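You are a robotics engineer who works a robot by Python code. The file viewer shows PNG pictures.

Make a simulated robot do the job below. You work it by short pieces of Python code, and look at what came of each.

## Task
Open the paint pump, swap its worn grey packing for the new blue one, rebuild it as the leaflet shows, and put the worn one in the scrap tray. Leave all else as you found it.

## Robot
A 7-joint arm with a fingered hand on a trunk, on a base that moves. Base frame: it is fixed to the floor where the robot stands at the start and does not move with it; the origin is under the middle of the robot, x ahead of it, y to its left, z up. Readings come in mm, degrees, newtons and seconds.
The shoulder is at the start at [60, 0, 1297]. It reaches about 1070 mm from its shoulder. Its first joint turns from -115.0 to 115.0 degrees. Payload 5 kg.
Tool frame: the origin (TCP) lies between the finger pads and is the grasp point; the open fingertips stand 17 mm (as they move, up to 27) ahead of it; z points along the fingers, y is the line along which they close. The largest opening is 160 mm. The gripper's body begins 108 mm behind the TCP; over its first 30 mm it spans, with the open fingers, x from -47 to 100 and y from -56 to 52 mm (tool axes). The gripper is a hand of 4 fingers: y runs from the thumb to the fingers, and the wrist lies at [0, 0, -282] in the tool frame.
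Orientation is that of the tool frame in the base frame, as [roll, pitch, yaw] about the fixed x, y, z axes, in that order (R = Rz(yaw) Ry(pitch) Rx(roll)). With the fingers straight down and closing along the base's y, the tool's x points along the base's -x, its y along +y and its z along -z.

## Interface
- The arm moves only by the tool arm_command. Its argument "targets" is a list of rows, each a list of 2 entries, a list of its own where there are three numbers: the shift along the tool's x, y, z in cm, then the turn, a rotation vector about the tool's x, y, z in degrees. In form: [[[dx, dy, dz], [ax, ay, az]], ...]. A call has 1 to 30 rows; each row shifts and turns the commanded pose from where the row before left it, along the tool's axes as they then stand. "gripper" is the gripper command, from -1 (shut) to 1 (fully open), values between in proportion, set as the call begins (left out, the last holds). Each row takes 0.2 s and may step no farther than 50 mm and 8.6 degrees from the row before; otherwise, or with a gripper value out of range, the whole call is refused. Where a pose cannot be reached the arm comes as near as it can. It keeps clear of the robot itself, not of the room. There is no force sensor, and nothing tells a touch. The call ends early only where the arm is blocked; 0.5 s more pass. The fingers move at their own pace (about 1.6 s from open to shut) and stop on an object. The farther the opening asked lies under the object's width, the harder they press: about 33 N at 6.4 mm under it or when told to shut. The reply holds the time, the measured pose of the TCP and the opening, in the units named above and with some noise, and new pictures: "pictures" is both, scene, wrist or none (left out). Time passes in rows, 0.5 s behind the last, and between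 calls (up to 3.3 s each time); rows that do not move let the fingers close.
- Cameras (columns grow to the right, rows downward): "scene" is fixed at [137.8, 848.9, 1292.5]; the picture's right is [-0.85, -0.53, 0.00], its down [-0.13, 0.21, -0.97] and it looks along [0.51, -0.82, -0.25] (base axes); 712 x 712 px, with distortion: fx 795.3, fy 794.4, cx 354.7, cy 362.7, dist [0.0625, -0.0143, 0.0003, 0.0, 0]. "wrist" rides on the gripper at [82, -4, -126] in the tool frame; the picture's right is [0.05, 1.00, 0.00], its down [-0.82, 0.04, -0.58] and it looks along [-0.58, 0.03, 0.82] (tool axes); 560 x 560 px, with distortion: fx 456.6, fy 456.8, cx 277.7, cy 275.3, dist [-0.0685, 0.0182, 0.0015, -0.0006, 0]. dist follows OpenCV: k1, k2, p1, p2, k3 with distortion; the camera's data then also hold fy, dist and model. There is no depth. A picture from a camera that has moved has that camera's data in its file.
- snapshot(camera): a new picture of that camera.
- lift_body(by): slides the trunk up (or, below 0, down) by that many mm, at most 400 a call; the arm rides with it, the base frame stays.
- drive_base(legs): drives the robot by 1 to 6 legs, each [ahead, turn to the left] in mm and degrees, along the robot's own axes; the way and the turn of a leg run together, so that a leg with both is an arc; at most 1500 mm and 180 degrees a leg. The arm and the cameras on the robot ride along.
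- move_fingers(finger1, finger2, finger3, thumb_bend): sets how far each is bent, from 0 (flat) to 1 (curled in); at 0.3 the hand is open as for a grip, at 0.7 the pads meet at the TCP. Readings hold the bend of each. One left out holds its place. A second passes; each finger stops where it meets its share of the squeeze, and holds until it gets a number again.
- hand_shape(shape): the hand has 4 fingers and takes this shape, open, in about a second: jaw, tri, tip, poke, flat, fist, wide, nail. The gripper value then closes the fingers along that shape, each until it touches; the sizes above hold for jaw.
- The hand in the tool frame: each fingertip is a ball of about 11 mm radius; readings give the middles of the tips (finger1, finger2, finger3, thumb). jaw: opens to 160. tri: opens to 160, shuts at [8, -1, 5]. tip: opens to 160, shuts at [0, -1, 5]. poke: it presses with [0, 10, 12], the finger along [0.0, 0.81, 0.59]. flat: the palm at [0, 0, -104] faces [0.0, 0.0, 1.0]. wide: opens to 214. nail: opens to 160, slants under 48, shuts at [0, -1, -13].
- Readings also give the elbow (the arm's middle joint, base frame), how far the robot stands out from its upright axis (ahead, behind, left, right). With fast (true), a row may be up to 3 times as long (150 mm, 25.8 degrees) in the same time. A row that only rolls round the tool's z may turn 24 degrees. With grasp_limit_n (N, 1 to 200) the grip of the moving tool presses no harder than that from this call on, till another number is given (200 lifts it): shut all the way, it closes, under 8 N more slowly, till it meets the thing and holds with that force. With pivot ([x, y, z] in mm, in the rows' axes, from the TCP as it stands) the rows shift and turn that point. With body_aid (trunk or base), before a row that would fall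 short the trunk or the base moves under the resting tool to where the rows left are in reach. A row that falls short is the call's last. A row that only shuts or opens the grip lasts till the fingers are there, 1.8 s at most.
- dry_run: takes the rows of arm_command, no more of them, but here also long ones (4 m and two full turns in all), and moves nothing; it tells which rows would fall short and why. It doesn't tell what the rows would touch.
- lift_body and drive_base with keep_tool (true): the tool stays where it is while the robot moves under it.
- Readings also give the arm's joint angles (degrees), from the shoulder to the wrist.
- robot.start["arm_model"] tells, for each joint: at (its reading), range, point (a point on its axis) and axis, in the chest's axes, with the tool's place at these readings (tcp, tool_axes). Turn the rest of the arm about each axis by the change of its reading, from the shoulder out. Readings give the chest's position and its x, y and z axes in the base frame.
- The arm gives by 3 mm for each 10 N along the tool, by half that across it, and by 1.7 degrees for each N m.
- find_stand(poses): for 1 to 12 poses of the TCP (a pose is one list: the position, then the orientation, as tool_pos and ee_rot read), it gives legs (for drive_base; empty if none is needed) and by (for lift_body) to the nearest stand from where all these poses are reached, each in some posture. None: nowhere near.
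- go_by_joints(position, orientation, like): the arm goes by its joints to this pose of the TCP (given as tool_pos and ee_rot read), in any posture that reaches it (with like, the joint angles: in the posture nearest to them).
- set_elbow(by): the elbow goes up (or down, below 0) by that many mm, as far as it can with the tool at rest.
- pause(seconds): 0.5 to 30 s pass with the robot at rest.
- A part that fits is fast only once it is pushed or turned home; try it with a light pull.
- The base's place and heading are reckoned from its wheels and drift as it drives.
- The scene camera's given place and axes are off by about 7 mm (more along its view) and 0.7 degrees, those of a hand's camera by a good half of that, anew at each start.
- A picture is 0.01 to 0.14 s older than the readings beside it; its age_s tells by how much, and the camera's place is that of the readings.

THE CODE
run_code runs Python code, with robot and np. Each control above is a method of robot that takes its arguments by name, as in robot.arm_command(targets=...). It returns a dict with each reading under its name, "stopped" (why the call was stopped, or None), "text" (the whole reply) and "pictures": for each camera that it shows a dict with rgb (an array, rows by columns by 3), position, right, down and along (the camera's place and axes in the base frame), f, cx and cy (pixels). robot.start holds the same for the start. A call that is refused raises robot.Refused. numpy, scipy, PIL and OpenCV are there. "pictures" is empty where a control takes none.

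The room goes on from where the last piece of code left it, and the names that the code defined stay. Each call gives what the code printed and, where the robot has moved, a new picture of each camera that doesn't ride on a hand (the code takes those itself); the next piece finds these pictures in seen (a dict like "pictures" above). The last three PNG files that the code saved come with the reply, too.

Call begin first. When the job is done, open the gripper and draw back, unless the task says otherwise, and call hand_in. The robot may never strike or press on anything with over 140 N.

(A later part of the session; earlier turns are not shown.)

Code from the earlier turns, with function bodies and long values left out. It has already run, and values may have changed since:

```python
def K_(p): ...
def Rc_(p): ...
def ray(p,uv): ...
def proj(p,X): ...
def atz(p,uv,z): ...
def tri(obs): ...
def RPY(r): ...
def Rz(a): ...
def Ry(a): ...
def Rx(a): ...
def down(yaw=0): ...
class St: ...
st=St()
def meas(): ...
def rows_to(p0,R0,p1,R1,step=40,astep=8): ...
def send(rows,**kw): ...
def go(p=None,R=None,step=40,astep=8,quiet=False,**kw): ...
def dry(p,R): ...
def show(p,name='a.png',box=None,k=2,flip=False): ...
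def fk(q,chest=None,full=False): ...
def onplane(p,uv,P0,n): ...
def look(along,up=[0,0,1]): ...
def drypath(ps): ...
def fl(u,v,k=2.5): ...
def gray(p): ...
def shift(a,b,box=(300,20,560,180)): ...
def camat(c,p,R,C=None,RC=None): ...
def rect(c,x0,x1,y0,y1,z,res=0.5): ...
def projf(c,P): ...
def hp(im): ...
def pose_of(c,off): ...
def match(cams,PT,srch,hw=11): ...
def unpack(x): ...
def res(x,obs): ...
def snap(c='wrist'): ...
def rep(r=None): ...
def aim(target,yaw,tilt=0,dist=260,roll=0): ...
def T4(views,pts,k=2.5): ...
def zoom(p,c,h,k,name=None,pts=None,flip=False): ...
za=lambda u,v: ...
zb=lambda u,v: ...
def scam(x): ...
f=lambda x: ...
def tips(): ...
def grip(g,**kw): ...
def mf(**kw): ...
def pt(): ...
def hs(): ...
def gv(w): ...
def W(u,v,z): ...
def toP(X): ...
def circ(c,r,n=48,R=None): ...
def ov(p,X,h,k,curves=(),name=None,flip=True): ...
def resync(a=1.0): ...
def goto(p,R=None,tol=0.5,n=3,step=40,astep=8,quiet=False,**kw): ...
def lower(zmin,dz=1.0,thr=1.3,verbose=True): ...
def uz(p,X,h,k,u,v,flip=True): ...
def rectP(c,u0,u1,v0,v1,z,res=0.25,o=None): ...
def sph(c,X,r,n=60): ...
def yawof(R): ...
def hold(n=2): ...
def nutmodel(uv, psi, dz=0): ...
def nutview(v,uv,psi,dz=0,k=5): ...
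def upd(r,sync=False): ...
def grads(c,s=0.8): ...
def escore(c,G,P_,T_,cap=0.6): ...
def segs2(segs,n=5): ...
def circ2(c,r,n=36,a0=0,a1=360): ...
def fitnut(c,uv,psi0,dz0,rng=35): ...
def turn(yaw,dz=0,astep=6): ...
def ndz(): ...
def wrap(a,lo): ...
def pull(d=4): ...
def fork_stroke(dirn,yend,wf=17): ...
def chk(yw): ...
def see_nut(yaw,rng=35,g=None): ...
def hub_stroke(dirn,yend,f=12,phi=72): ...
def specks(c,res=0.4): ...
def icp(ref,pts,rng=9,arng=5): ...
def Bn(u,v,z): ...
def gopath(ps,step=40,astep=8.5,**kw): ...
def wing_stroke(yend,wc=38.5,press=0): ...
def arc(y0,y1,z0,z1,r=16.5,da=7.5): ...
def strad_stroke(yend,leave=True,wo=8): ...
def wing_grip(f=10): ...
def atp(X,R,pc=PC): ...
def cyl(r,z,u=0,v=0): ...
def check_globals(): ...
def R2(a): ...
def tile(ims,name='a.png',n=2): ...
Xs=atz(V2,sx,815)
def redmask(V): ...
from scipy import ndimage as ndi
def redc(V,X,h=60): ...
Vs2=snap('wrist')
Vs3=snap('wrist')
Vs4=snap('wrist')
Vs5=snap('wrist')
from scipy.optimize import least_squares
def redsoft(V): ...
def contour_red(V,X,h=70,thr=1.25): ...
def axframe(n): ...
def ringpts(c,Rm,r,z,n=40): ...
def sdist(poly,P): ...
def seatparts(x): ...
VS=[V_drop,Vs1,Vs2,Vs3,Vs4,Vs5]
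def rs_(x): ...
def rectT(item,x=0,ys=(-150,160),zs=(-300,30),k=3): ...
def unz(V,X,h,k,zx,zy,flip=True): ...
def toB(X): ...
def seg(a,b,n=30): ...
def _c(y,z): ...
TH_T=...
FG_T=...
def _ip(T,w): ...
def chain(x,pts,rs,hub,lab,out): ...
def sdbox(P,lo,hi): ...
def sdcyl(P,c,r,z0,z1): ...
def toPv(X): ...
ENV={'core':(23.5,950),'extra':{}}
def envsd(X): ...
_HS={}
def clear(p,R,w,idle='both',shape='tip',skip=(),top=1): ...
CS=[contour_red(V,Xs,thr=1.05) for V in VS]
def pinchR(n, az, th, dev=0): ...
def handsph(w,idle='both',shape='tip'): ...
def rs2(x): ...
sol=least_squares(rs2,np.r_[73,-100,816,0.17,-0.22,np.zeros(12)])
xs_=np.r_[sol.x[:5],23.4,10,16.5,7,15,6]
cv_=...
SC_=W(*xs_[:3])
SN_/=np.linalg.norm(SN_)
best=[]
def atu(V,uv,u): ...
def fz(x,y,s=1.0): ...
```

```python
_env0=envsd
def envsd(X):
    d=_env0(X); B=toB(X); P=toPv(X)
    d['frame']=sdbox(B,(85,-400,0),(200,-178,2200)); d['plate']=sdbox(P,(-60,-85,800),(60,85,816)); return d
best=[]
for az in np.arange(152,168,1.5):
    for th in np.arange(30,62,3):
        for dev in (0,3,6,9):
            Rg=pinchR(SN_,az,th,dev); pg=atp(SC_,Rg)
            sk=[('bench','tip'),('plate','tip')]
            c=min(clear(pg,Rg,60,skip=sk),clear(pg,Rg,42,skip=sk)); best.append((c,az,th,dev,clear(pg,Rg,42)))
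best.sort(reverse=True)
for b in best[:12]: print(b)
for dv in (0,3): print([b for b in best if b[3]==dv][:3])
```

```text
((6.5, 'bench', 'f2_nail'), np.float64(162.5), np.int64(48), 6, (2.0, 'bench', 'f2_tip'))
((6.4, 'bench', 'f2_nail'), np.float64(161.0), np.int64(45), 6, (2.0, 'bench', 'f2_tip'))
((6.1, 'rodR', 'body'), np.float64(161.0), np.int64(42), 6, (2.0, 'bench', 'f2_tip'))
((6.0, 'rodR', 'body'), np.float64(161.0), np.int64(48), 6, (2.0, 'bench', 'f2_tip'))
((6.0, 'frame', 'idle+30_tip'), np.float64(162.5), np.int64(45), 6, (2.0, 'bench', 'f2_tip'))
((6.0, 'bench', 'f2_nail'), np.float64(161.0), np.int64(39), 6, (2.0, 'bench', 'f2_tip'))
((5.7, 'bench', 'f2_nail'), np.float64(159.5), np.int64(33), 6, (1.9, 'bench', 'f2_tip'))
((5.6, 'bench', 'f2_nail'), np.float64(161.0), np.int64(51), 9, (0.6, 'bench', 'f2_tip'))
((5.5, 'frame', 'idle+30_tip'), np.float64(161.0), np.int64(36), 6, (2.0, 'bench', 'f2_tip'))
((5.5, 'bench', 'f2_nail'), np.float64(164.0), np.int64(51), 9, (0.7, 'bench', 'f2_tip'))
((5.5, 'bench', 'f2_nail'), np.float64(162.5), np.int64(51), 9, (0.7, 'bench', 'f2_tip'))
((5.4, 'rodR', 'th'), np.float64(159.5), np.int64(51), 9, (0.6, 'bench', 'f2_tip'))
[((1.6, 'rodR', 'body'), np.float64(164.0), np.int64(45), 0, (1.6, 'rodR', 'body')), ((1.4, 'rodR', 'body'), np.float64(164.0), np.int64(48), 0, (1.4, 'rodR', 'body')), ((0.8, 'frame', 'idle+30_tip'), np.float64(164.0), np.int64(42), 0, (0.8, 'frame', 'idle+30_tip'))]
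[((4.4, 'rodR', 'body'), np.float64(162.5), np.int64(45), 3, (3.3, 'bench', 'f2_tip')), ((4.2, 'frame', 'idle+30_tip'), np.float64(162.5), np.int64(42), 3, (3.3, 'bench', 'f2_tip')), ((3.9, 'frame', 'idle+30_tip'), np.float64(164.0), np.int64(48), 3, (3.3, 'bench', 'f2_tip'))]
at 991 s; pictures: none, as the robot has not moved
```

```python
Rg=pinchR(SN_,162,45,4.5); pg=atp(SC_,Rg)
print(toB(pg),clear(pg,Rg,60,top=6)); print(clear(pg,Rg,42,top=6))
def seatclear(p,R,w):
    Sp,lab=_HS.setdefault((w,'ext','tip'),handsph(w,'ext')); X=(p+Sp[:,:3]@R.T-SC_)@axframe(SN_)
    return (np.minimum(sdcyl(X,(0,0),23.5,-5,5),sdcyl(X,(0,0),16.5,-11,12))-Sp[:,3]).min()
eu=Bn(1,0,0)-Bn(0,0,0); ev=Bn(0,1,0)-Bn(0,0,0); ez=np.array([0,0,1.])
res_=[]
for a in np.arange(-1,0.01,0.2):
    for b in np.arange(-0.8,0.21,0.1):
        for c in np.arange(0.2,1.01,0.2):
            d=a*eu+b*ev+c*ez; d/=np.linalg.norm(d)
            m=min(min(clear(pg+d*s,Rg,60)[0],seatclear(pg+d*s,Rg,60)+1) -0.02*s for s in (5,10,20,30,45,60,80,110))
            res_.append((round(m,1),(np.array([d@eu,d@ev,d[2]])).round(2).tolist()))
res_.sort(reverse=True); print(res_[:8])
dA=np.array(res_[0][1]); dA=dA[0]*eu+dA[1]*ev+dA[2]*ez
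for s in (0,10,20,40,80,150): print(s,clear(pg+dA*s,Rg,60),round(seatclear(pg+dA*s,Rg,60),1))
ps=[(Bn(-330,500,1130),down(-90)),(Bn(-300,150,1120),down(-150)),(Bn(-230,-120,1120),down(162)),(pg+dA*150+ez*60,Rg),(pg+dA*150,Rg),(pg,Rg)]
print(drypath(ps))
```

```text
[  61.24 -106.99  820.53] [(6.3, 'rodR', 'body'), (6.5, 'frame', 'idle+30_tip'), (9.5, 'bench', 'f2_tip'), (11.2, 'plate', 'th_tip'), (17.0, 'wall', 'th_nail'), (21.7, 'core', 'th_hub')]
[(2.6, 'bench', 'f2_tip'), (6.3, 'rodR', 'body'), (6.5, 'frame', 'idle+30_tip'), (8.6, 'plate', 'th_tip'), (18.8, 'wall', 'th_nail'), (25.0, 'core', 'th_hub')]
[(np.float64(6.4), [-0.23, -0.34, 0.91]), (np.float64(6.3), [-0.18, -0.37, 0.91]), (6.1, [-0.19, -0.28, 0.94]), (np.float64(5.9), [-0.18, -0.44, 0.88]), (np.float64(5.9), [-0.22, -0.44, 0.87]), (np.float64(5.8), [-0.29, -0.43, 0.86]), (np.float64(5.7), [-0.34, -0.42, 0.84]), (np.float64(5.2), [-0.17, -0.51, 0.85])]
0 (6.3, 'rodR', 'body') 6.0
10 (8.8, 'frame', 'idle+30_tip') 6.1
20 (11.1, 'frame', 'idle+30_tip') 10.5
40 (12.8, 'rodR', 'th') 23.1
80 (11.4, 'rodR', 'th_hub') 55.3
150 (21.9, 'rodR', 'th_hub') 120.1
every row is in reach

True
at 991 s; pictures: scene
```

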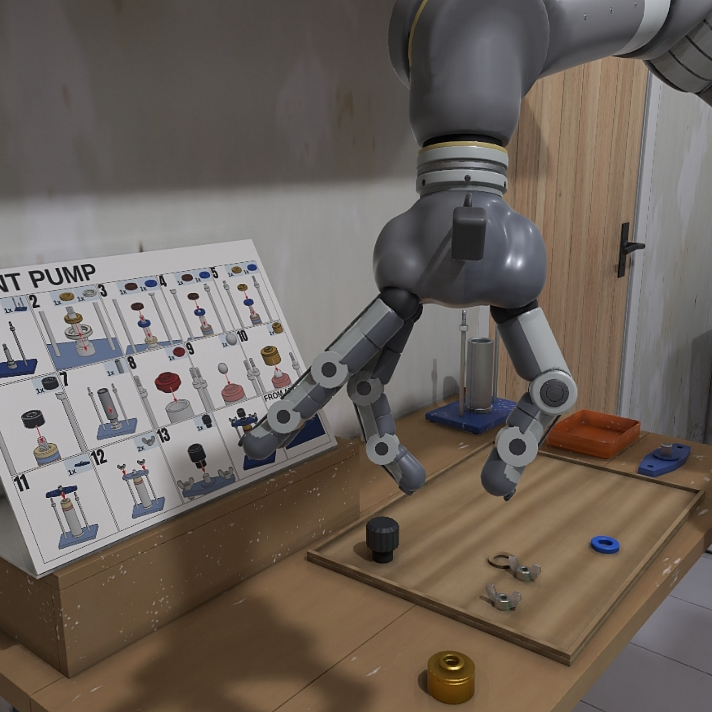

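```python
from scipy.spatial.transform import Rotation as Rot, Slerp
def pathclear(ps,w,idle='both',shape='tip',skip=(),start=None):
    pp,RR=(st.p,st.R) if start is None else start; out=[]
    for (p_,R_) in ps:
        sl=Slerp([0,1],Rot.from_matrix([RR,R_])); ang=np.degrees(Rot.from_matrix(RR.T@R_).magnitude())
        n=int(max(np.linalg.norm(p_-pp)/8,ang/3,1))+1
        out.append(min(clear(pp+(p_-pp)*t,sl(t).as_matrix(),w,idle,shape,skip) for t in np.linspace(0,1,n+1))); pp,RR=p_,R_
    return out
def safe(ps,w,m=5,step=40,idle='both',shape='tip',skip=(),**kw):
    c=pathclear(ps,w,idle,shape,skip); print(c)
    assert min(c)[0]>=m,'too close'
    assert drypath(ps),'reach'
    gopath(ps,step=step,**kw); rep()
grip(gv(60))
A_=pg+dA*60-140*eu-20*ev+40*ez
safe([(Bn(-330,600,1130),down(-70)),(Bn(-300,150,1120),down(-150)),(Bn(-230,-120,1120),down(162)),(A_+60*ez,Rg),(A_,Rg)],60,m=15)
safe([(pg+dA*60,Rg),(pg+dA*45,Rg)],60,m=8,step=15)
goto(pg+dA*45,Rg)
Vs6=snap('wrist')
cv_=[seg(W(60,-85,816),W(60,85,816),60),seg(W(-60,-85,816),W(60,-85,816),60),seg(Bn(103,-125,800),Bn(-150,-125,800),100),seg(Bn(103,-125,800),Bn(103,150,800),100),seg(W(0,-55,816),W(0,-55,1013),60)]
tile([ov(Vs6,SC_,240,2,seatparts(xs_)[:2]+cv_,flip=False),ov(Vs6,SC_,96,5,seatparts(xs_)[:2]+cv_,flip=False)],'a.png',2)
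```

```text
[(92.7, 'leaflet', 'idle_nail'), (80.5, 'leaflet', 'idle_nail'), (215.4, 'frame', 'cam'), (68.6, 'rodR', 'th_nail'), (68.6, 'rodR', 'th_nail')]
every row is in reach

t 999.1 est [ 579.55 -607.92  920.48] err [3.99 2.45 5.35] [-0.3  -0.1   0.44] w 60.4 q [70.6, 44.7, 38.9, 112.4, 29.9, 8.6, 28.6] elbz 1431.0 
[(-4.3, 'rodR', 'th_hub'), (12.8, 'rodR', 'th_hub')]
Traceback (most recent call last):
  File "code110", line 17, in <module>
    safe([(pg+dA*60,Rg),(pg+dA*45,Rg)],60,m=8,step=15)
    ~~~~^^^^^^^^^^^^^^^^^^^^^^^^^^^^^^^^^^^^^^^^^^^^^^
  File "code110", line 11, in safe
    assert min(c)[0]>=m,'too close'
           ^^^^^^^^^^^^
AssertionError: too close
at 999 s; pictures: scene
```

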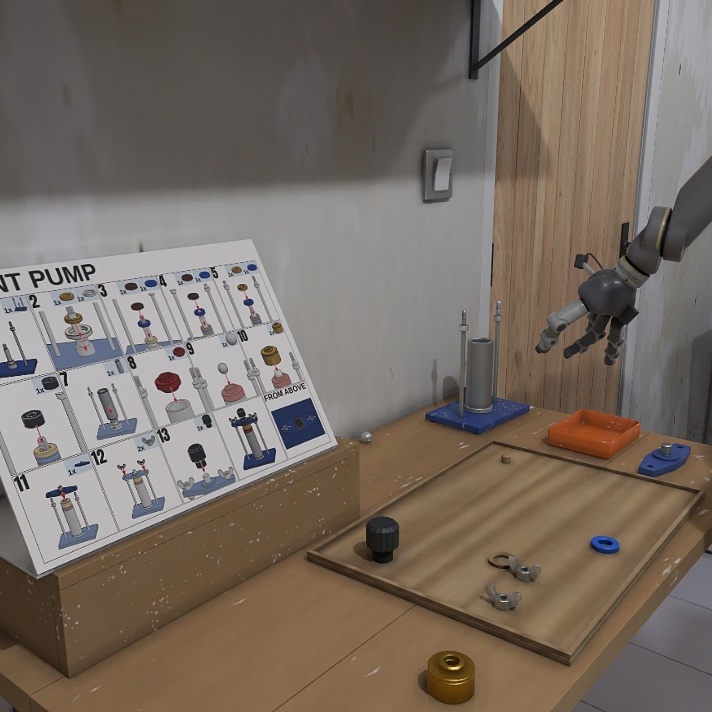

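```python
safe([(pg+dA*60-60*eu-38*ev+15*ez,Rg),(pg+dA*60-8*eu-22*ev,Rg),(pg+dA*45,Rg)],60,m=8,step=12)
goto(pg+dA*45,Rg)
Vs6=snap('wrist')
cv_=[seg(W(60,-85,816),W(60,85,816),60),seg(W(-60,-85,816),W(60,-85,816),60),seg(Bn(103,-125,800),Bn(-150,-125,800),100),seg(Bn(103,-125,800),Bn(103,150,800),100),seg(W(0,-55,816),W(0,-55,1013),60)]
tile([ov(Vs6,SC_,240,2,seatparts(xs_)[:2]+cv_,flip=False),ov(Vs6,SC_,96,5,seatparts(xs_)[:2]+cv_,flip=False)],'a.png',2)
```

```text
[(36.9, 'rodR', 'th_hub'), (17.0, 'rodR', 'th_hub'), (13.3, 'rodR', 'th')]
every row is in reach

t 1002.8 est [ 726.85 -605.24  865.3 ] err [5.71 1.25 3.82] [-0.22 -0.07  0.32] w 60.4 q [45.3, 56.8, 23.8, 88.0, 29.7, 13.0, 37.4] elbz 1357.9 
LARGE ERR [5.71 1.3  3.74]
goto [ 721.14 -606.49  861.48] e [5.71 1.3  3.74] rot [-0.22 -0.06  0.32] q [45.3, 56.8, 23.8, 88.0, 29.7, 13.0, 37.4] w 60.4
at 1003 s; pictures: scene, a.png
```

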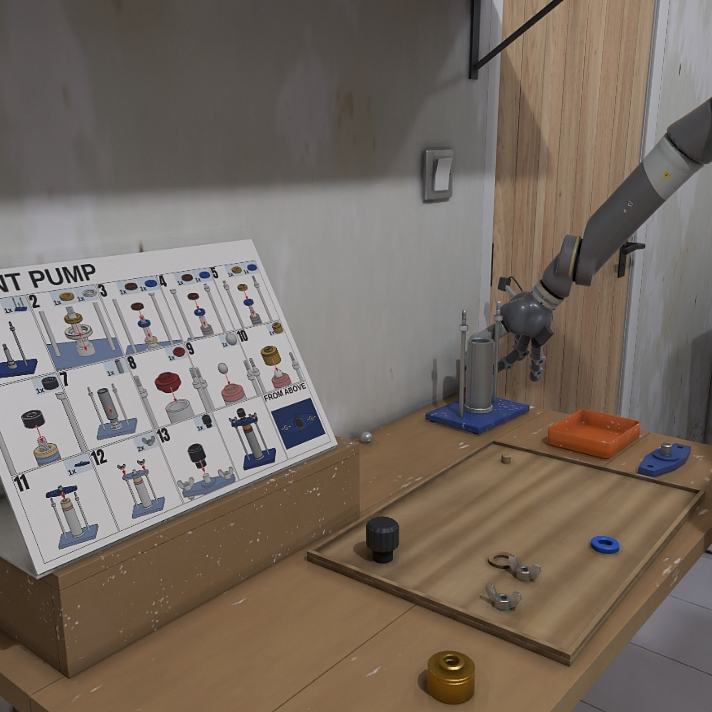

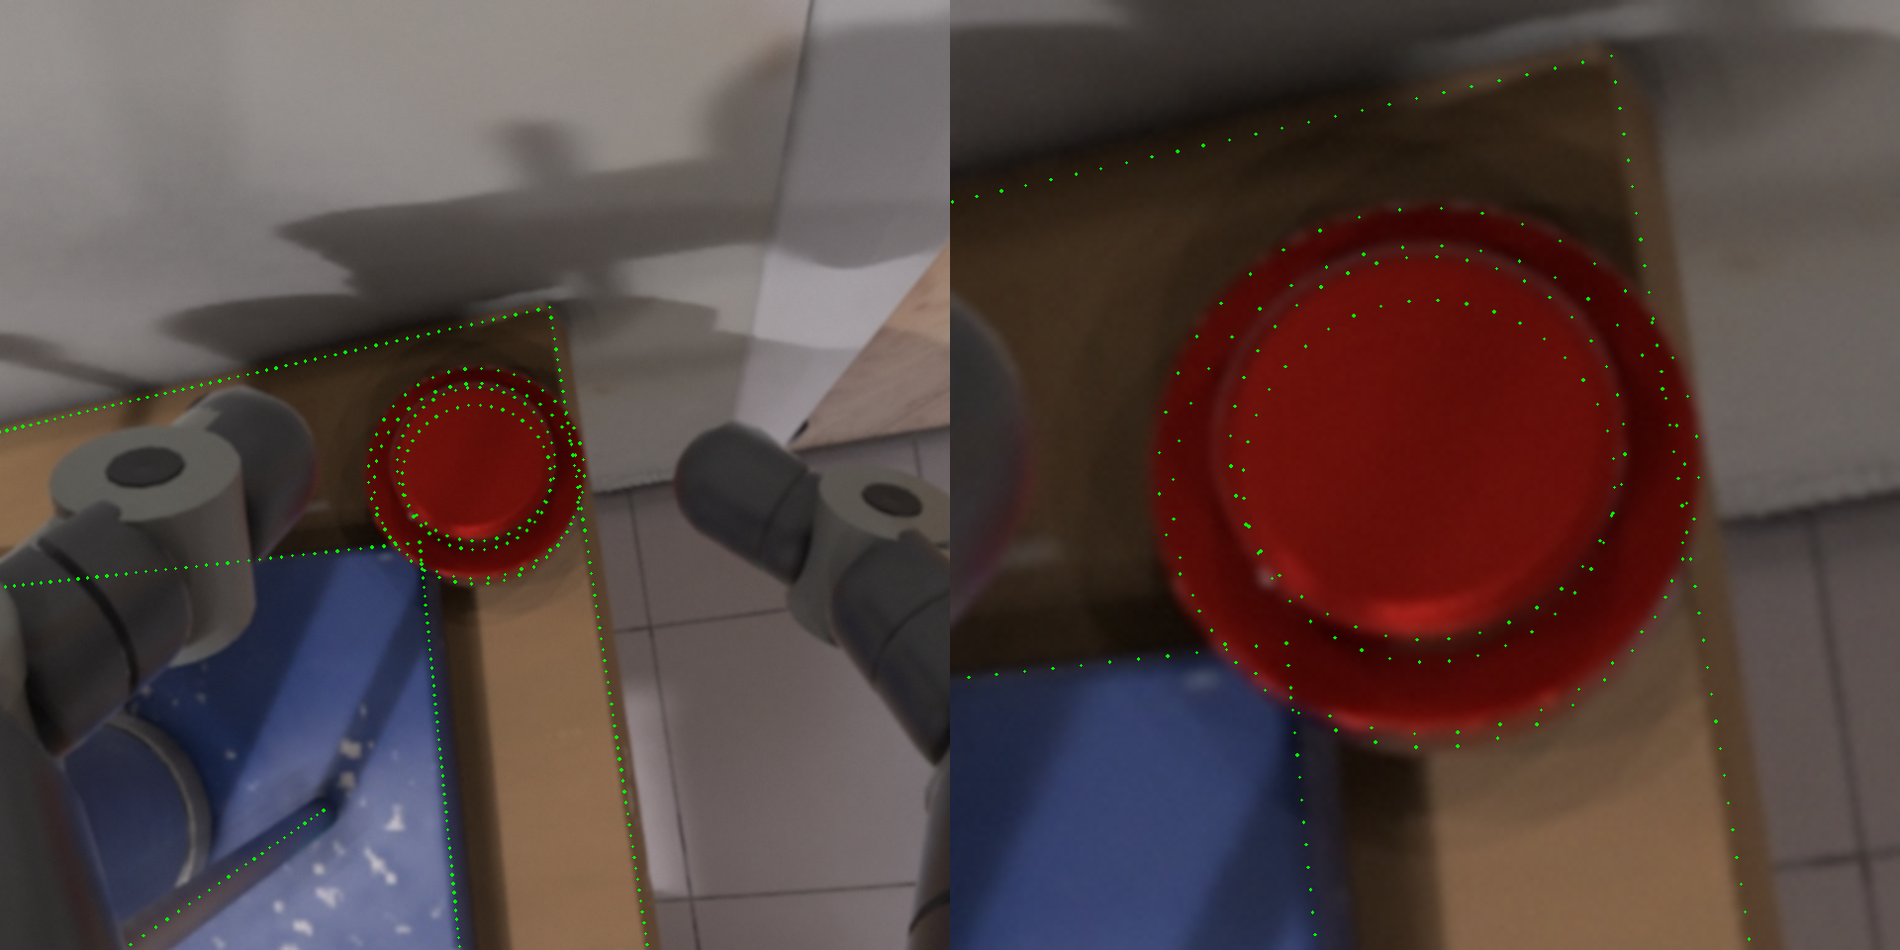

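```python
resync(1.0); print(st.p,st.e)
goto(pg+dA*45,Rg)
goto(pg+dA*22,Rg,step=8)
goto(pg+dA*9,Rg,step=5)
V1=snap('wrist'); print(tips())
goto(pg,Rg,step=4,tol=0.4)
V2=snap('wrist'); print(tips())
tile([ov(V1,SC_,160,3,seatparts(xs_)[:2]+cv_,flip=False),ov(V2,SC_,160,3,seatparts(xs_)[:2]+cv_,flip=False)],'a.png',2)
```

```text
[ 726.85 -605.19  865.21] [ 726.85 -605.19  865.21]
goto [ 721.14 -606.49  861.48] e [ 0.4  -0.56  0.19] rot [-0.22 -0.1   0.31] q [46.5, 57.1, 24.7, 88.7, 29.7, 12.3, 36.7] w 60.4
goto [ 727.51 -599.52  840.55] e [0.33 0.12 0.04] rot [-0.28 -0.08  0.35] q [45.9, 59.8, 25.3, 87.7, 30.2, 10.1, 36.5] w 60.4
goto [ 731.12 -595.59  828.72] e [ 0.14 -0.42  0.28] rot [-0.26 -0.08  0.34] q [45.6, 61.3, 25.6, 87.0, 30.4, 9.1, 36.4] w 60.4
[[ 29.8 124.9 -14.2]
 [  0.3  41.4   5.9]
 [-30.9 125.5 -14.8]
 [  0.  -43.3   4.6]]
goto [ 733.61 -592.86  820.53] e [-0.05 -0.22  0.1 ] rot [-0.16 -0.02  0.32] q [45.3, 62.4, 25.7, 86.4, 30.5, 8.6, 36.4] w 60.4
[[ 29.8 124.9 -14.2]
 [  0.3  41.4   5.9]
 [-30.9 125.5 -14.8]
 [  0.  -43.3   4.6]]
at 1009 s; pictures: scene, a.png
```

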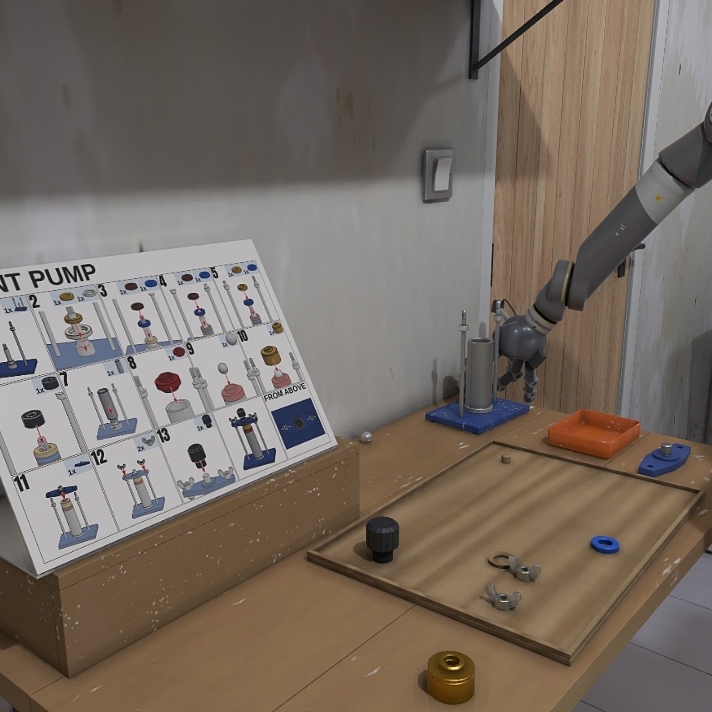

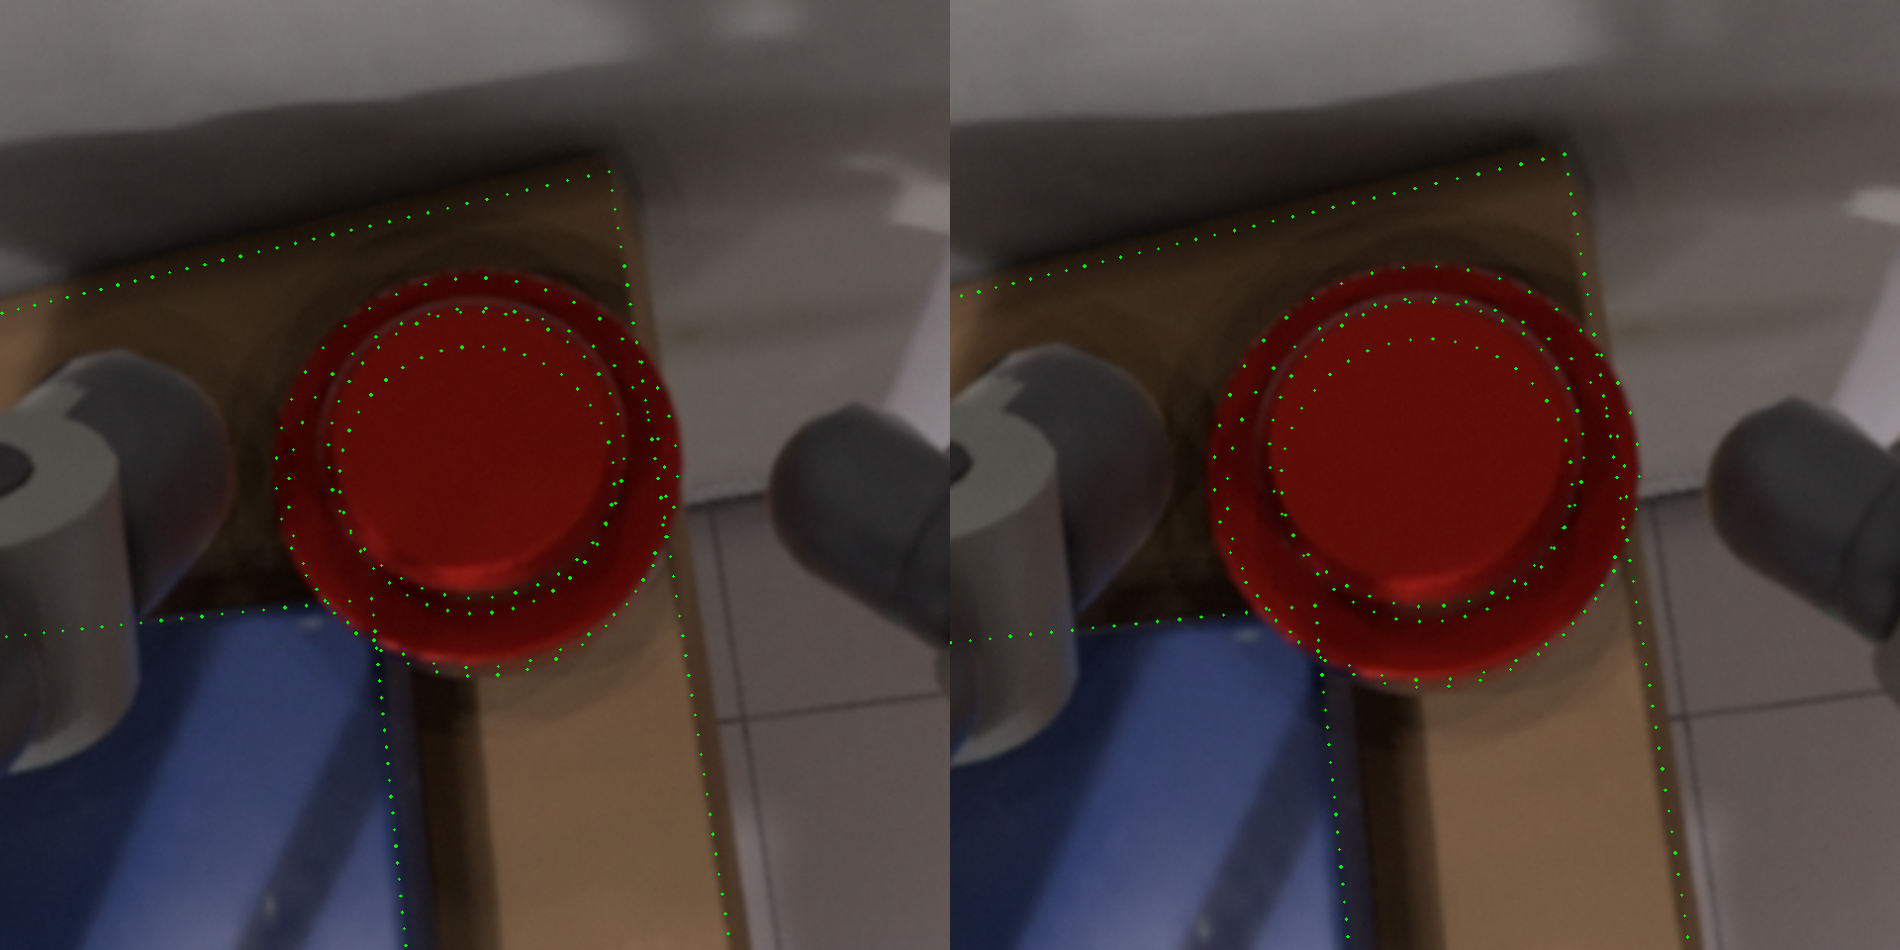

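```python
pg2=pg-1.6*Rg[:,1]
goto(pg2,Rg,tol=0.4)
grip(gv(52)); V0=snap('wrist')
grip(-1,grasp_limit_n=7); hold(3); rep(); print(tips())
V1=snap('wrist')
hold(5); rep(); V2=snap('wrist')
tile([ov(V,SC_,150,2,seatparts(xs_)[:1],flip=False) for V in (V0,V1,V2)],'a.png',3)
```

```text
goto [ 734.14 -591.42  820.97] e [-0.28 -0.75  0.21] rot [-0.26 -0.05  0.35] q [45.2, 62.3, 25.7, 86.5, 30.6, 8.4, 36.4] w 60.4
t 1014.1 est [ 734.18 -591.48  820.55] err [ 0.04 -0.06 -0.42] [-0.24 -0.07  0.37] w 44.3 q [45.2, 62.4, 25.8, 86.5, 30.6, 8.3, 36.4] elbz 1322.4 
[[ 30.4  96.8   4.1]
 [ -0.1  31.9   5.9]
 [-29.9 100.1   3. ]
 [  0.8 -34.9   3.6]]
t 1015.2 est [ 734.18 -591.48  820.55] err [ 0.04 -0.06 -0.42] [-0.24 -0.07  0.37] w 44.3 q [45.2, 62.4, 25.8, 86.5, 30.6, 8.3, 36.4] elbz 1322.4
at 1015 s; pictures: scene, a.png
```

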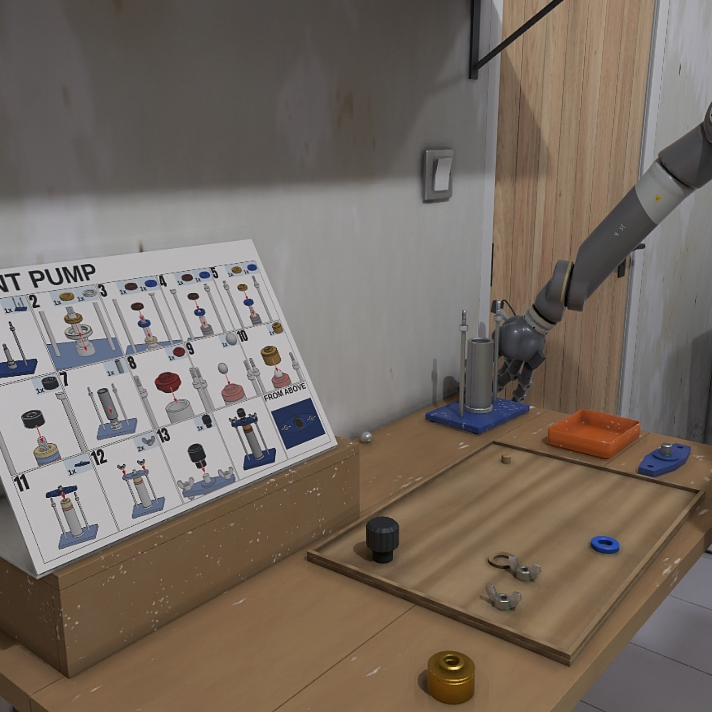

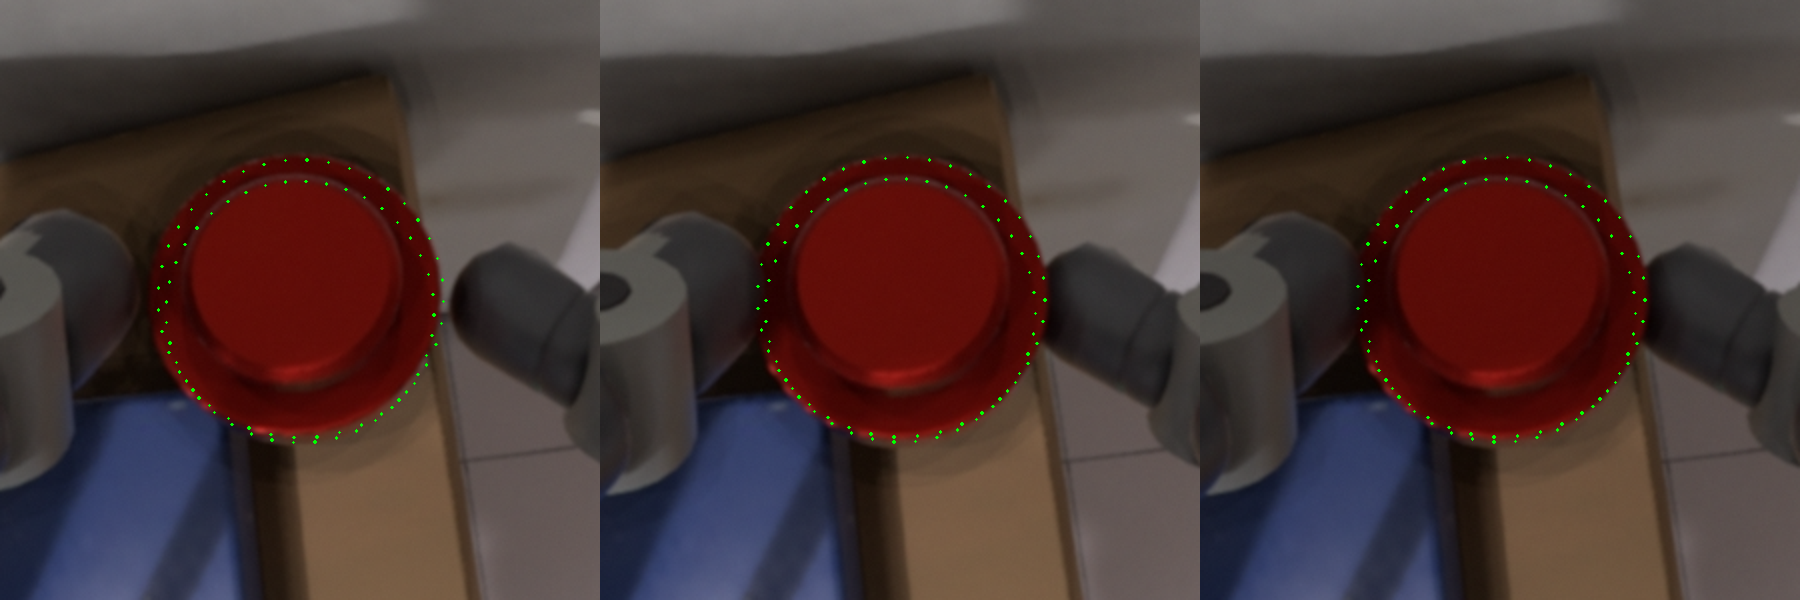

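```python
Vh0=V2
grip(-1,grasp_limit_n=9); hold(2)
go(st.p+6*ez-0.8*ev,Rg,step=2)
V1=snap('wrist'); hold(10); rep(); V2=snap('wrist'); hold(10); rep(); V3=snap('wrist'); print(tips()[[1,3]])
def redc2(V): 
    m=redmask(V); m=ndi.binary_fill_holes(ndi.binary_opening(m)); yy,xx=np.nonzero(m); return round(xx.mean(),1),round(yy.mean(),1),m.sum()
print([redc2(V) for V in (Vh0,V1,V2,V3)])
tile([zoom(V,(285,235),150,2) for V in (Vh0,V1,V3)],'a.png',3)
```

```text
t 1017.5 est [ 733.88 -592.19  825.92] err [-0.15  0.03 -1.05] [-0.22 -0.02  0.31] w 43.6 q [45.0, 61.7, 25.4, 86.7, 30.7, 8.8, 36.6] elbz 1329.6 
t 1019.6 est [ 734.35 -592.34  826.79] err [ 0.33 -0.13 -0.18] [-0.21 -0.05  0.32] w 43.6 q [45.0, 61.6, 25.4, 86.7, 30.7, 8.9, 36.6] elbz 1329.6 
t 1021.7 est [ 734.35 -592.34  826.79] err [ 0.33 -0.13 -0.18] [-0.21 -0.05  0.32] w 43.6 q [45.0, 61.6, 25.4, 86.7, 30.7, 8.9, 36.6] elbz 1329.6 
[[ -0.1  31.9   5.9]
 [  0.8 -34.9   3.6]]
[(np.float64(289.7), np.float64(248.6), np.int64(16553)), (np.float64(289.5), np.float64(248.7), np.int64(16465)), (np.float64(289.5), np.float64(248.8), np.int64(16455)), (np.float64(289.5), np.float64(248.7), np.int64(16464))]
at 1022 s; pictures: scene, a.png
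```

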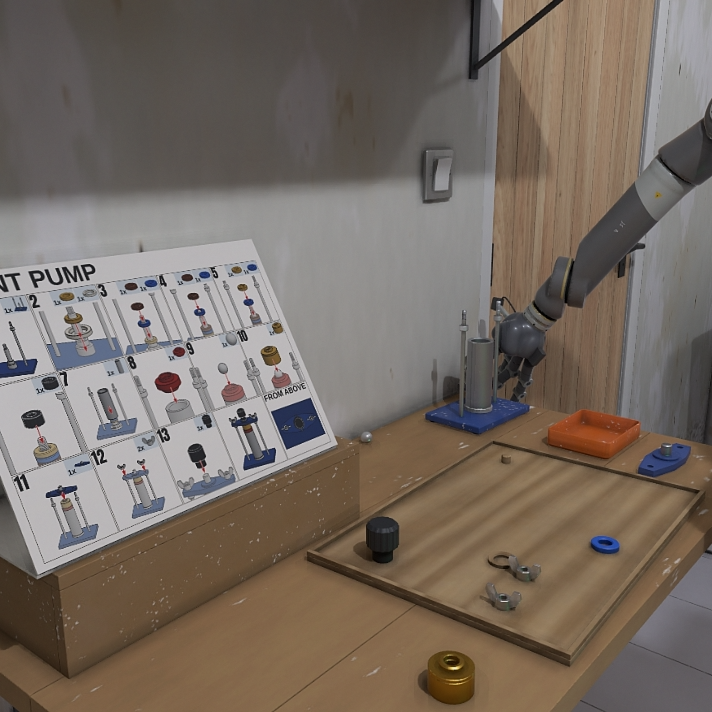

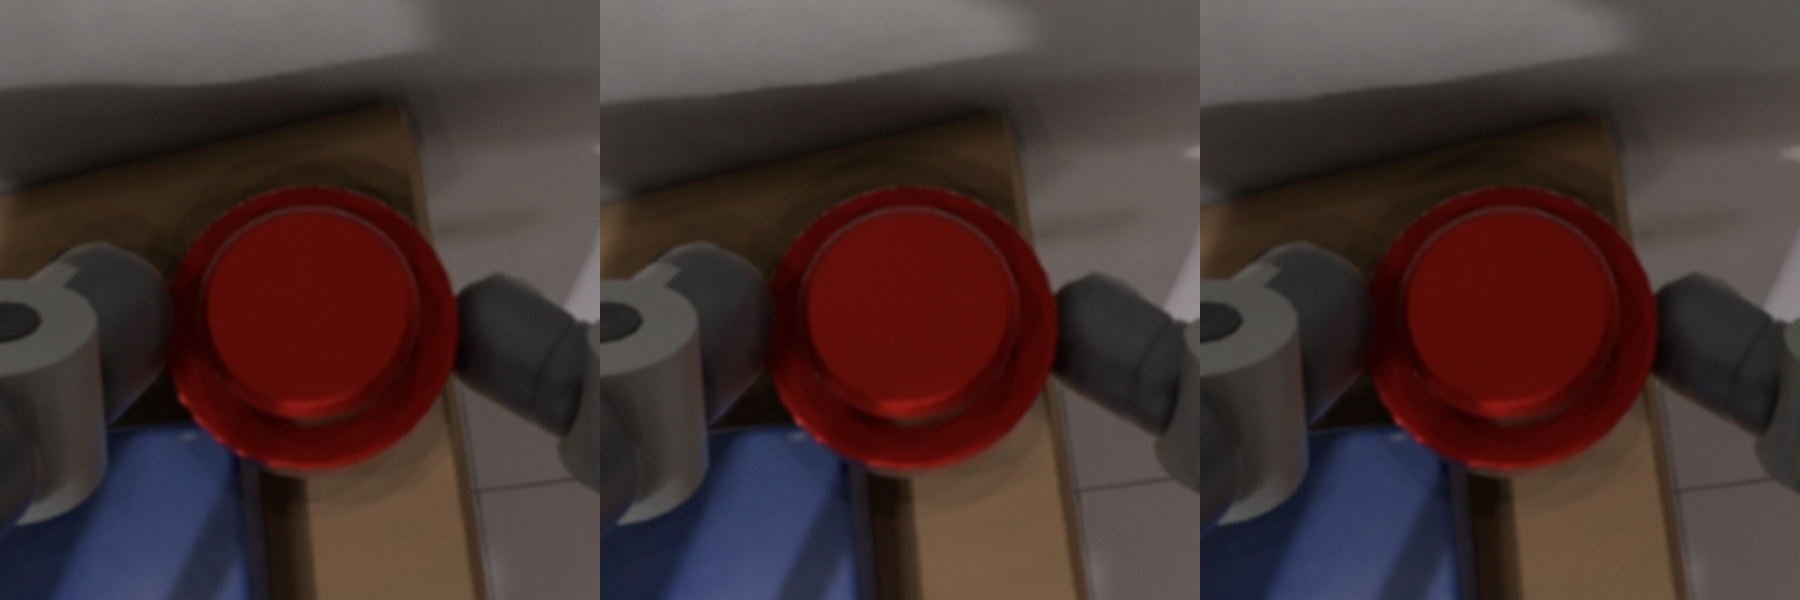

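```python
seat_n=Rg.T@SN_; seat_c=Rg.T@(SC_-pg2); print(seat_n,seat_c)
safe([(pg+dA*25,Rg),(pg+dA*45,Rg),(pg+dA*60-8*eu-22*ev,Rg),(pg+dA*60-60*eu-38*ev+15*ez,Rg),(A_,Rg),(Bn(-180,-40,930),Rg)],44,m=3,step=12)
V=snap('wrist'); print(redc2(V))
# level pose for the seat, over the wooden ring
def levelR(n_tool,az,up=1):
    # rotation with n_tool -> up*Z and tool y at azimuth az
    a=n_tool/np.linalg.norm(n_tool); b=np.array([0,1.,0]); b=b-a*(a@b); b/=np.linalg.norm(b)
    A=np.array([0,0,up*1.]); Bv=np.array([-np.sin(np.radians(az)),np.cos(np.radians(az)),0])
    return np.column_stack([A,Bv,np.cross(A,Bv)])@np.column_stack([a,b,np.cross(a,b)]).T
WR=np.array([442.9,18.9,811.])
ENV['extra']={'knob':((569.9,85.8),21,806,857),'nutR':((407,106),24,806,830),'nutL':((405,45),24,806,830),'cage':((402.5,251.6),23,800,832),'newring':((347,-81.3),18,806,814),'peg':((552,-278.5),7,806,819),'yoke':((342.4,-427),70,800,832)}
for az in range(130,291,20):
    Rl=levelR(seat_n,az); pl=WR+np.array([0,0,11.])-Rl@seat_c
    print(az,toB(pl-282*Rl[:,2]).round(),clear(pl,Rl,62,top=3))
```

```text
[ 0.7  -0.05 -0.71] [-0.   0.4  4.8]
[(5.5, 'rodR', 'body'), (12.3, 'frame', 'idle+30_tip'), (15.0, 'rodR', 'th'), (20.5, 'rodR', 'th_hub'), (40.9, 'rodR', 'th_hub'), (61.8, 'scrap', 'idle-30_tip')]
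every row is in reach

t 1028.9 est [ 501.76 -491.41  927.87] err [-2.99 -0.06 -2.13] [-0.32 -0.01  0.21] w 43.3 q [87.0, 42.4, 57.7, 136.5, 35.9, -10.8, 31.6] elbz 1450.5 
(np.float64(289.5), np.float64(310.5), np.int64(26433))
130 [-473.  583. 1025.] [(-13.6, 'bench', 'idle-30_tip'), (-12.8, 'tray', 'idle-30_tip'), (17.5, 'nutL', 'f2_hub')]
150 [-507.  521. 1025.] [(-13.6, 'bench', 'idle-30_tip'), (-12.8, 'newring', 'idle-30_tip'), (-12.8, 'tray', 'idle-30_tip')]
170 [-518.  452. 1025.] [(-13.6, 'bench', 'idle-30_tip'), (-12.8, 'tray', 'idle-30_tip'), (1.5, 'newring', 'idle-30_hub')]
190 [-505.  383. 1025.] [(-13.6, 'bench', 'idle-30_tip'), (-12.8, 'tray', 'idle-30_tip'), (-6.8, 'nutL', 'th_tip')]
210 [-468.  323. 1025.] [(-16.7, 'nutL', 'th_tip'), (-13.6, 'bench', 'idle-30_tip'), (-12.8, 'tray', 'idle-30_tip')]
230 [-414.  278. 1025.] [(-17.2, 'nutL', 'th_tip'), (-13.6, 'bench', 'idle-30_tip'), (-12.8, 'tray', 'idle-30_tip')]
250 [-347.  256. 1025.] [(-17.2, 'nutL', 'th_tip'), (-13.6, 'bench', 'idle-30_tip'), (-12.8, 'tray', 'idle-30_tip')]
270 [-277.  257. 1025.] [(-13.6, 'bench', 'idle-30_tip'), (-12.8, 'tray', 'idle-30_tip'), (-8.6, 'nutL', 'th_tip')]
290 [-211.  282. 1025.] [(-13.6, 'bench', 'idle-30_tip'), (-12.8, 'tray', 'idle-30_tip'), (-10.9, 'knob', 'idle+30_tip')]
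at 1029 s; pictures: scene
```

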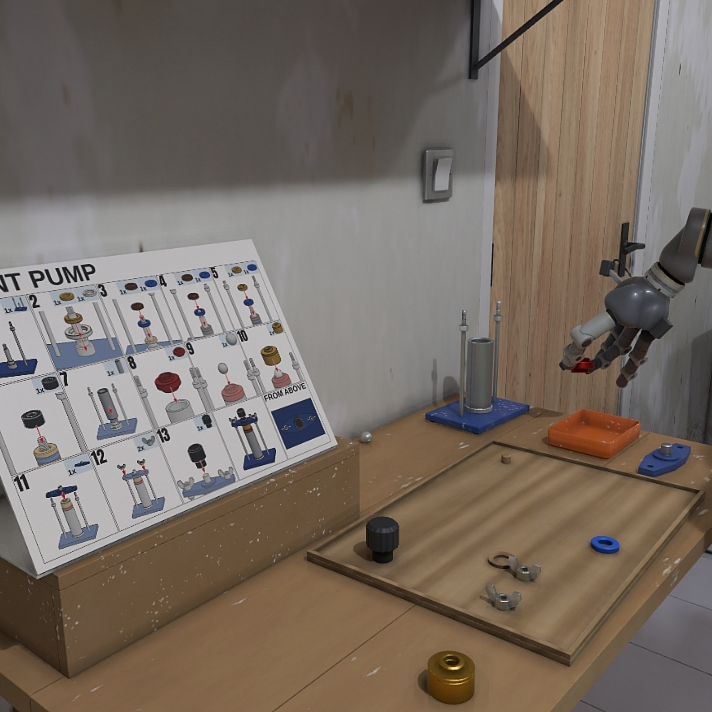

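```python
resync(1.0)
S=snap('scene')
KN=np.array([569.9,85.8,855.5])
tile([ov(S,KN-np.array([0,0,20]),45,10,[circ(KN,15),circ(KN-np.array([0,0,49.5]),13)],flip=False),zoom(V,(285,250),150,3)],'a.png',2)
ENV['extra']['knob']=((569.9,85.8),21,806,852)
for az in range(60,291,20):
    Rl=levelR(seat_n,az); pl=KN+np.array([0,0,11.])-Rl@seat_c
    o=[az,clear(pl,Rl,62,skip=[('knob','th_tip'),('knob','f2_tip'),('knob','nail')])]
    for th in (75,80,85):
        Rl=pinchR(ez,az,th); pl=atp(KN+np.array([0,0,11.]),Rl); o.append(clear(pl,Rl,62,skip=[('knob','th_tip'),('knob','f2_tip'),('knob','nail')]))
    print(o)
print('final placing on the cylinder')
for b in (90,95,100,105,110):
    o=[]
    for az in range(0,360,3):
        Rl=pinchR(ez,az,-b); pl=atp(W(0,0,955),Rl)
        if toB(pl-282*Rl[:,2])[0]>50: continue
        o.append((min(clear(pl,Rl,62,skip=[('core','tip'),('core','nail')]),clear(pl,Rl,42,skip=[('core','tip'),('core','nail')])),az))
    o.sort(reverse=True); print(b,o[:4])
```

```text
[60, (-21.8, 'leaflet', 'wrist'), (-68.1, 'leaflet', 'wrist'), (-74.1, 'riser', 'wrist'), (-75.3, 'riser', 'wrist')]
[80, (11.6, 'riser', 'th_hub'), (8.6, 'riser', 'th_hub'), (8.6, 'riser', 'th_hub'), (5.2, 'bench', 'box')]
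[100, (15.9, 'nutR', 'idle-30_tip'), (8.2, 'nutR', 'idle-30_tip'), (6.9, 'nutR', 'idle-30_tip'), (5.2, 'bench', 'box')]
[120, (18.7, 'nutL', 'idle-30_tip'), (11.9, 'nutL', 'idle-30_tip'), (10.9, 'nutL', 'idle_nail'), (5.2, 'bench', 'box')]
[140, (24.9, 'tray', 'idle-30_tip'), (22.6, 'tray', 'idle-30_tip'), (17.2, 'bench', 'box'), (5.2, 'bench', 'box')]
[160, (24.9, 'tray', 'idle-30_tip'), (2.9, 'nutR', 'box'), (-6.2, 'nutR', 'box'), (-6.8, 'nutR', 'box')]
[180, (24.9, 'tray', 'idle-30_tip'), (-0.5, 'nutR', 'box'), (-12.8, 'nutR', 'box'), (-22.7, 'nutR', 'box')]
[200, (24.9, 'tray', 'idle-30_tip'), (-0.2, 'nutL', 'box'), (-10.5, 'nutL', 'box'), (-22.7, 'nutL', 'box')]
[220, (-2.5, 'riser', 'idle_nail'), (13.2, 'riser', 'idle+30_tip'), (11.2, 'tray', 'box'), (-0.8, 'tray', 'box')]
[240, (-25.6, 'riser', 'idle_nail'), (-16.1, 'riser', 'idle+30_tip'), (-13.8, 'riser', 'idle+30_tip'), (-11.3, 'riser', 'idle+30_tip')]
[260, (-43.1, 'riser', 'idle_nail'), (-38.9, 'riser', 'idle+30_tip'), (-38.8, 'riser', 'idle+30_tip'), (-36.6, 'riser', 'idle+30_tip')]
[280, (-46.7, 'riser', 'idle_nail'), (-46.4, 'riser', 'idle_nail'), (-43.8, 'riser', 'idle_nail'), (-41.7, 'riser', 'idle-30_tip')]
final placing on the cylinder
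90 [((5.7, 'core', 'th'), 297), ((5.7, 'core', 'th'), 84), ((5.7, 'core', 'th'), 81), ((5.7, 'core', 'th'), 78)]
95 [((5.4, 'core', 'th'), 84), ((5.4, 'core', 'th'), 81), ((5.4, 'core', 'th'), 78), ((5.4, 'core', 'th'), 75)]
100 [((5.1, 'core', 'th'), 84), ((5.1, 'core', 'th'), 81), ((5.1, 'core', 'th'), 78), ((5.1, 'core', 'th'), 75)]
105 [((4.9, 'core', 'th'), 84), ((4.9, 'core', 'th'), 81), ((4.9, 'core', 'th'), 78), ((4.9, 'core', 'th'), 75)]
110 [((2.4, 'plate', 'cam'), 75), ((2.3, 'plate', 'cam'), 72), ((2.2, 'plate', 'cam'), 78), ((2.1, 'plate', 'cam'), 69)]
at 1029 s; pictures: a.png
```

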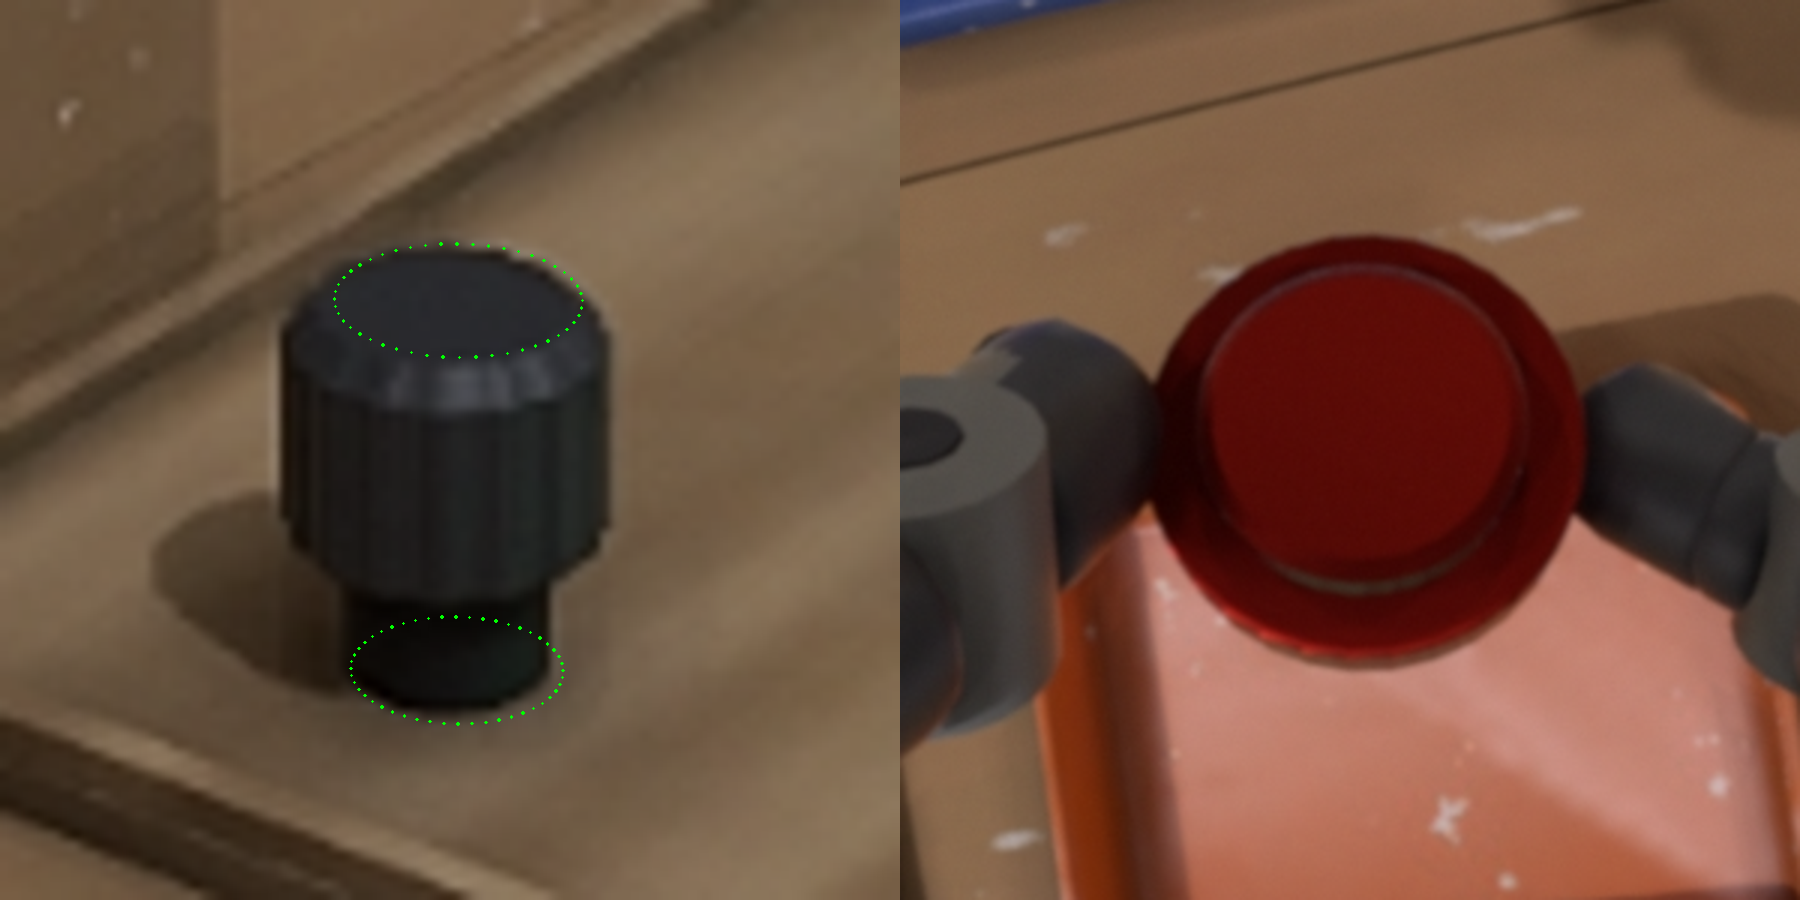

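```python
Rl=levelR(seat_n,140); pl=KN+np.array([0,0,11.])-Rl@seat_c
back=-Rl[:,2].copy(); back[2]=0; back/=np.linalg.norm(back)
Rl170=levelR(seat_n,170)
safe([(Bn(-170,-20,960),Rl170),(Bn(-190,250,960),Rl170),(pl+back*55+ez*50,Rl)],44,m=15,step=30)
resync(1.0); goto(pl+back*55+ez*25,Rl)
V=snap('wrist'); S=snap('scene')
def seatin(p,R,n=None,c=None):
    n=seat_n if n is None else n; c=seat_c if c is None else c
    C=p+R@c; Rm=axframe(R@n)
    return [ringpts(C,Rm,23.4,-5),ringpts(C,Rm,23.4,5),ringpts(C,Rm,16.5,12),ringpts(C,Rm,15,-11)]
tile([ov(V,KN,160,3,[circ(KN,15.5),circ(KN-5*ez,20)]+seatin(st.e,st.eR)[1:3],flip=False),ov(S,st.e,60,8,seatin(st.e,st.eR),flip=False)],'a.png',2)
```

```text
[(60.6, 'scrap', 'idle-30_tip'), (90.0, 'scrap', 'idle-30_tip'), (55.2, 'nutL', 'idle-30_tip')]
would fall short: row 2, 3 (row 2: joint 4 at its end (1 is at the shoulder); short by 212.0 mm and 0.0 degrees; another posture of the arm reaches the last pose; with body_aid the robot looks for a place from which the rows are in reach)

Traceback (most recent call last):
  File "code117", line 4, in <module>
    safe([(Bn(-170,-20,960),Rl170),(Bn(-190,250,960),Rl170),(pl+back*55+ez*50,Rl)],44,m=15,step=30)
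    ~~~~^^^^^^^^^^^^^^^^^^^^^^^^^^^^^^^^^^^^^^^^^^^^^^^^^^^^^^^^^^^^^^^^^^^^^^^^^^^^^^^^^^^^^^^^^^^
  File "code110", line 12, in safe
    assert drypath(ps),'reach'
           ~~~~~~~^^^^
AssertionError: reach
at 1029 s; pictures: scene
```

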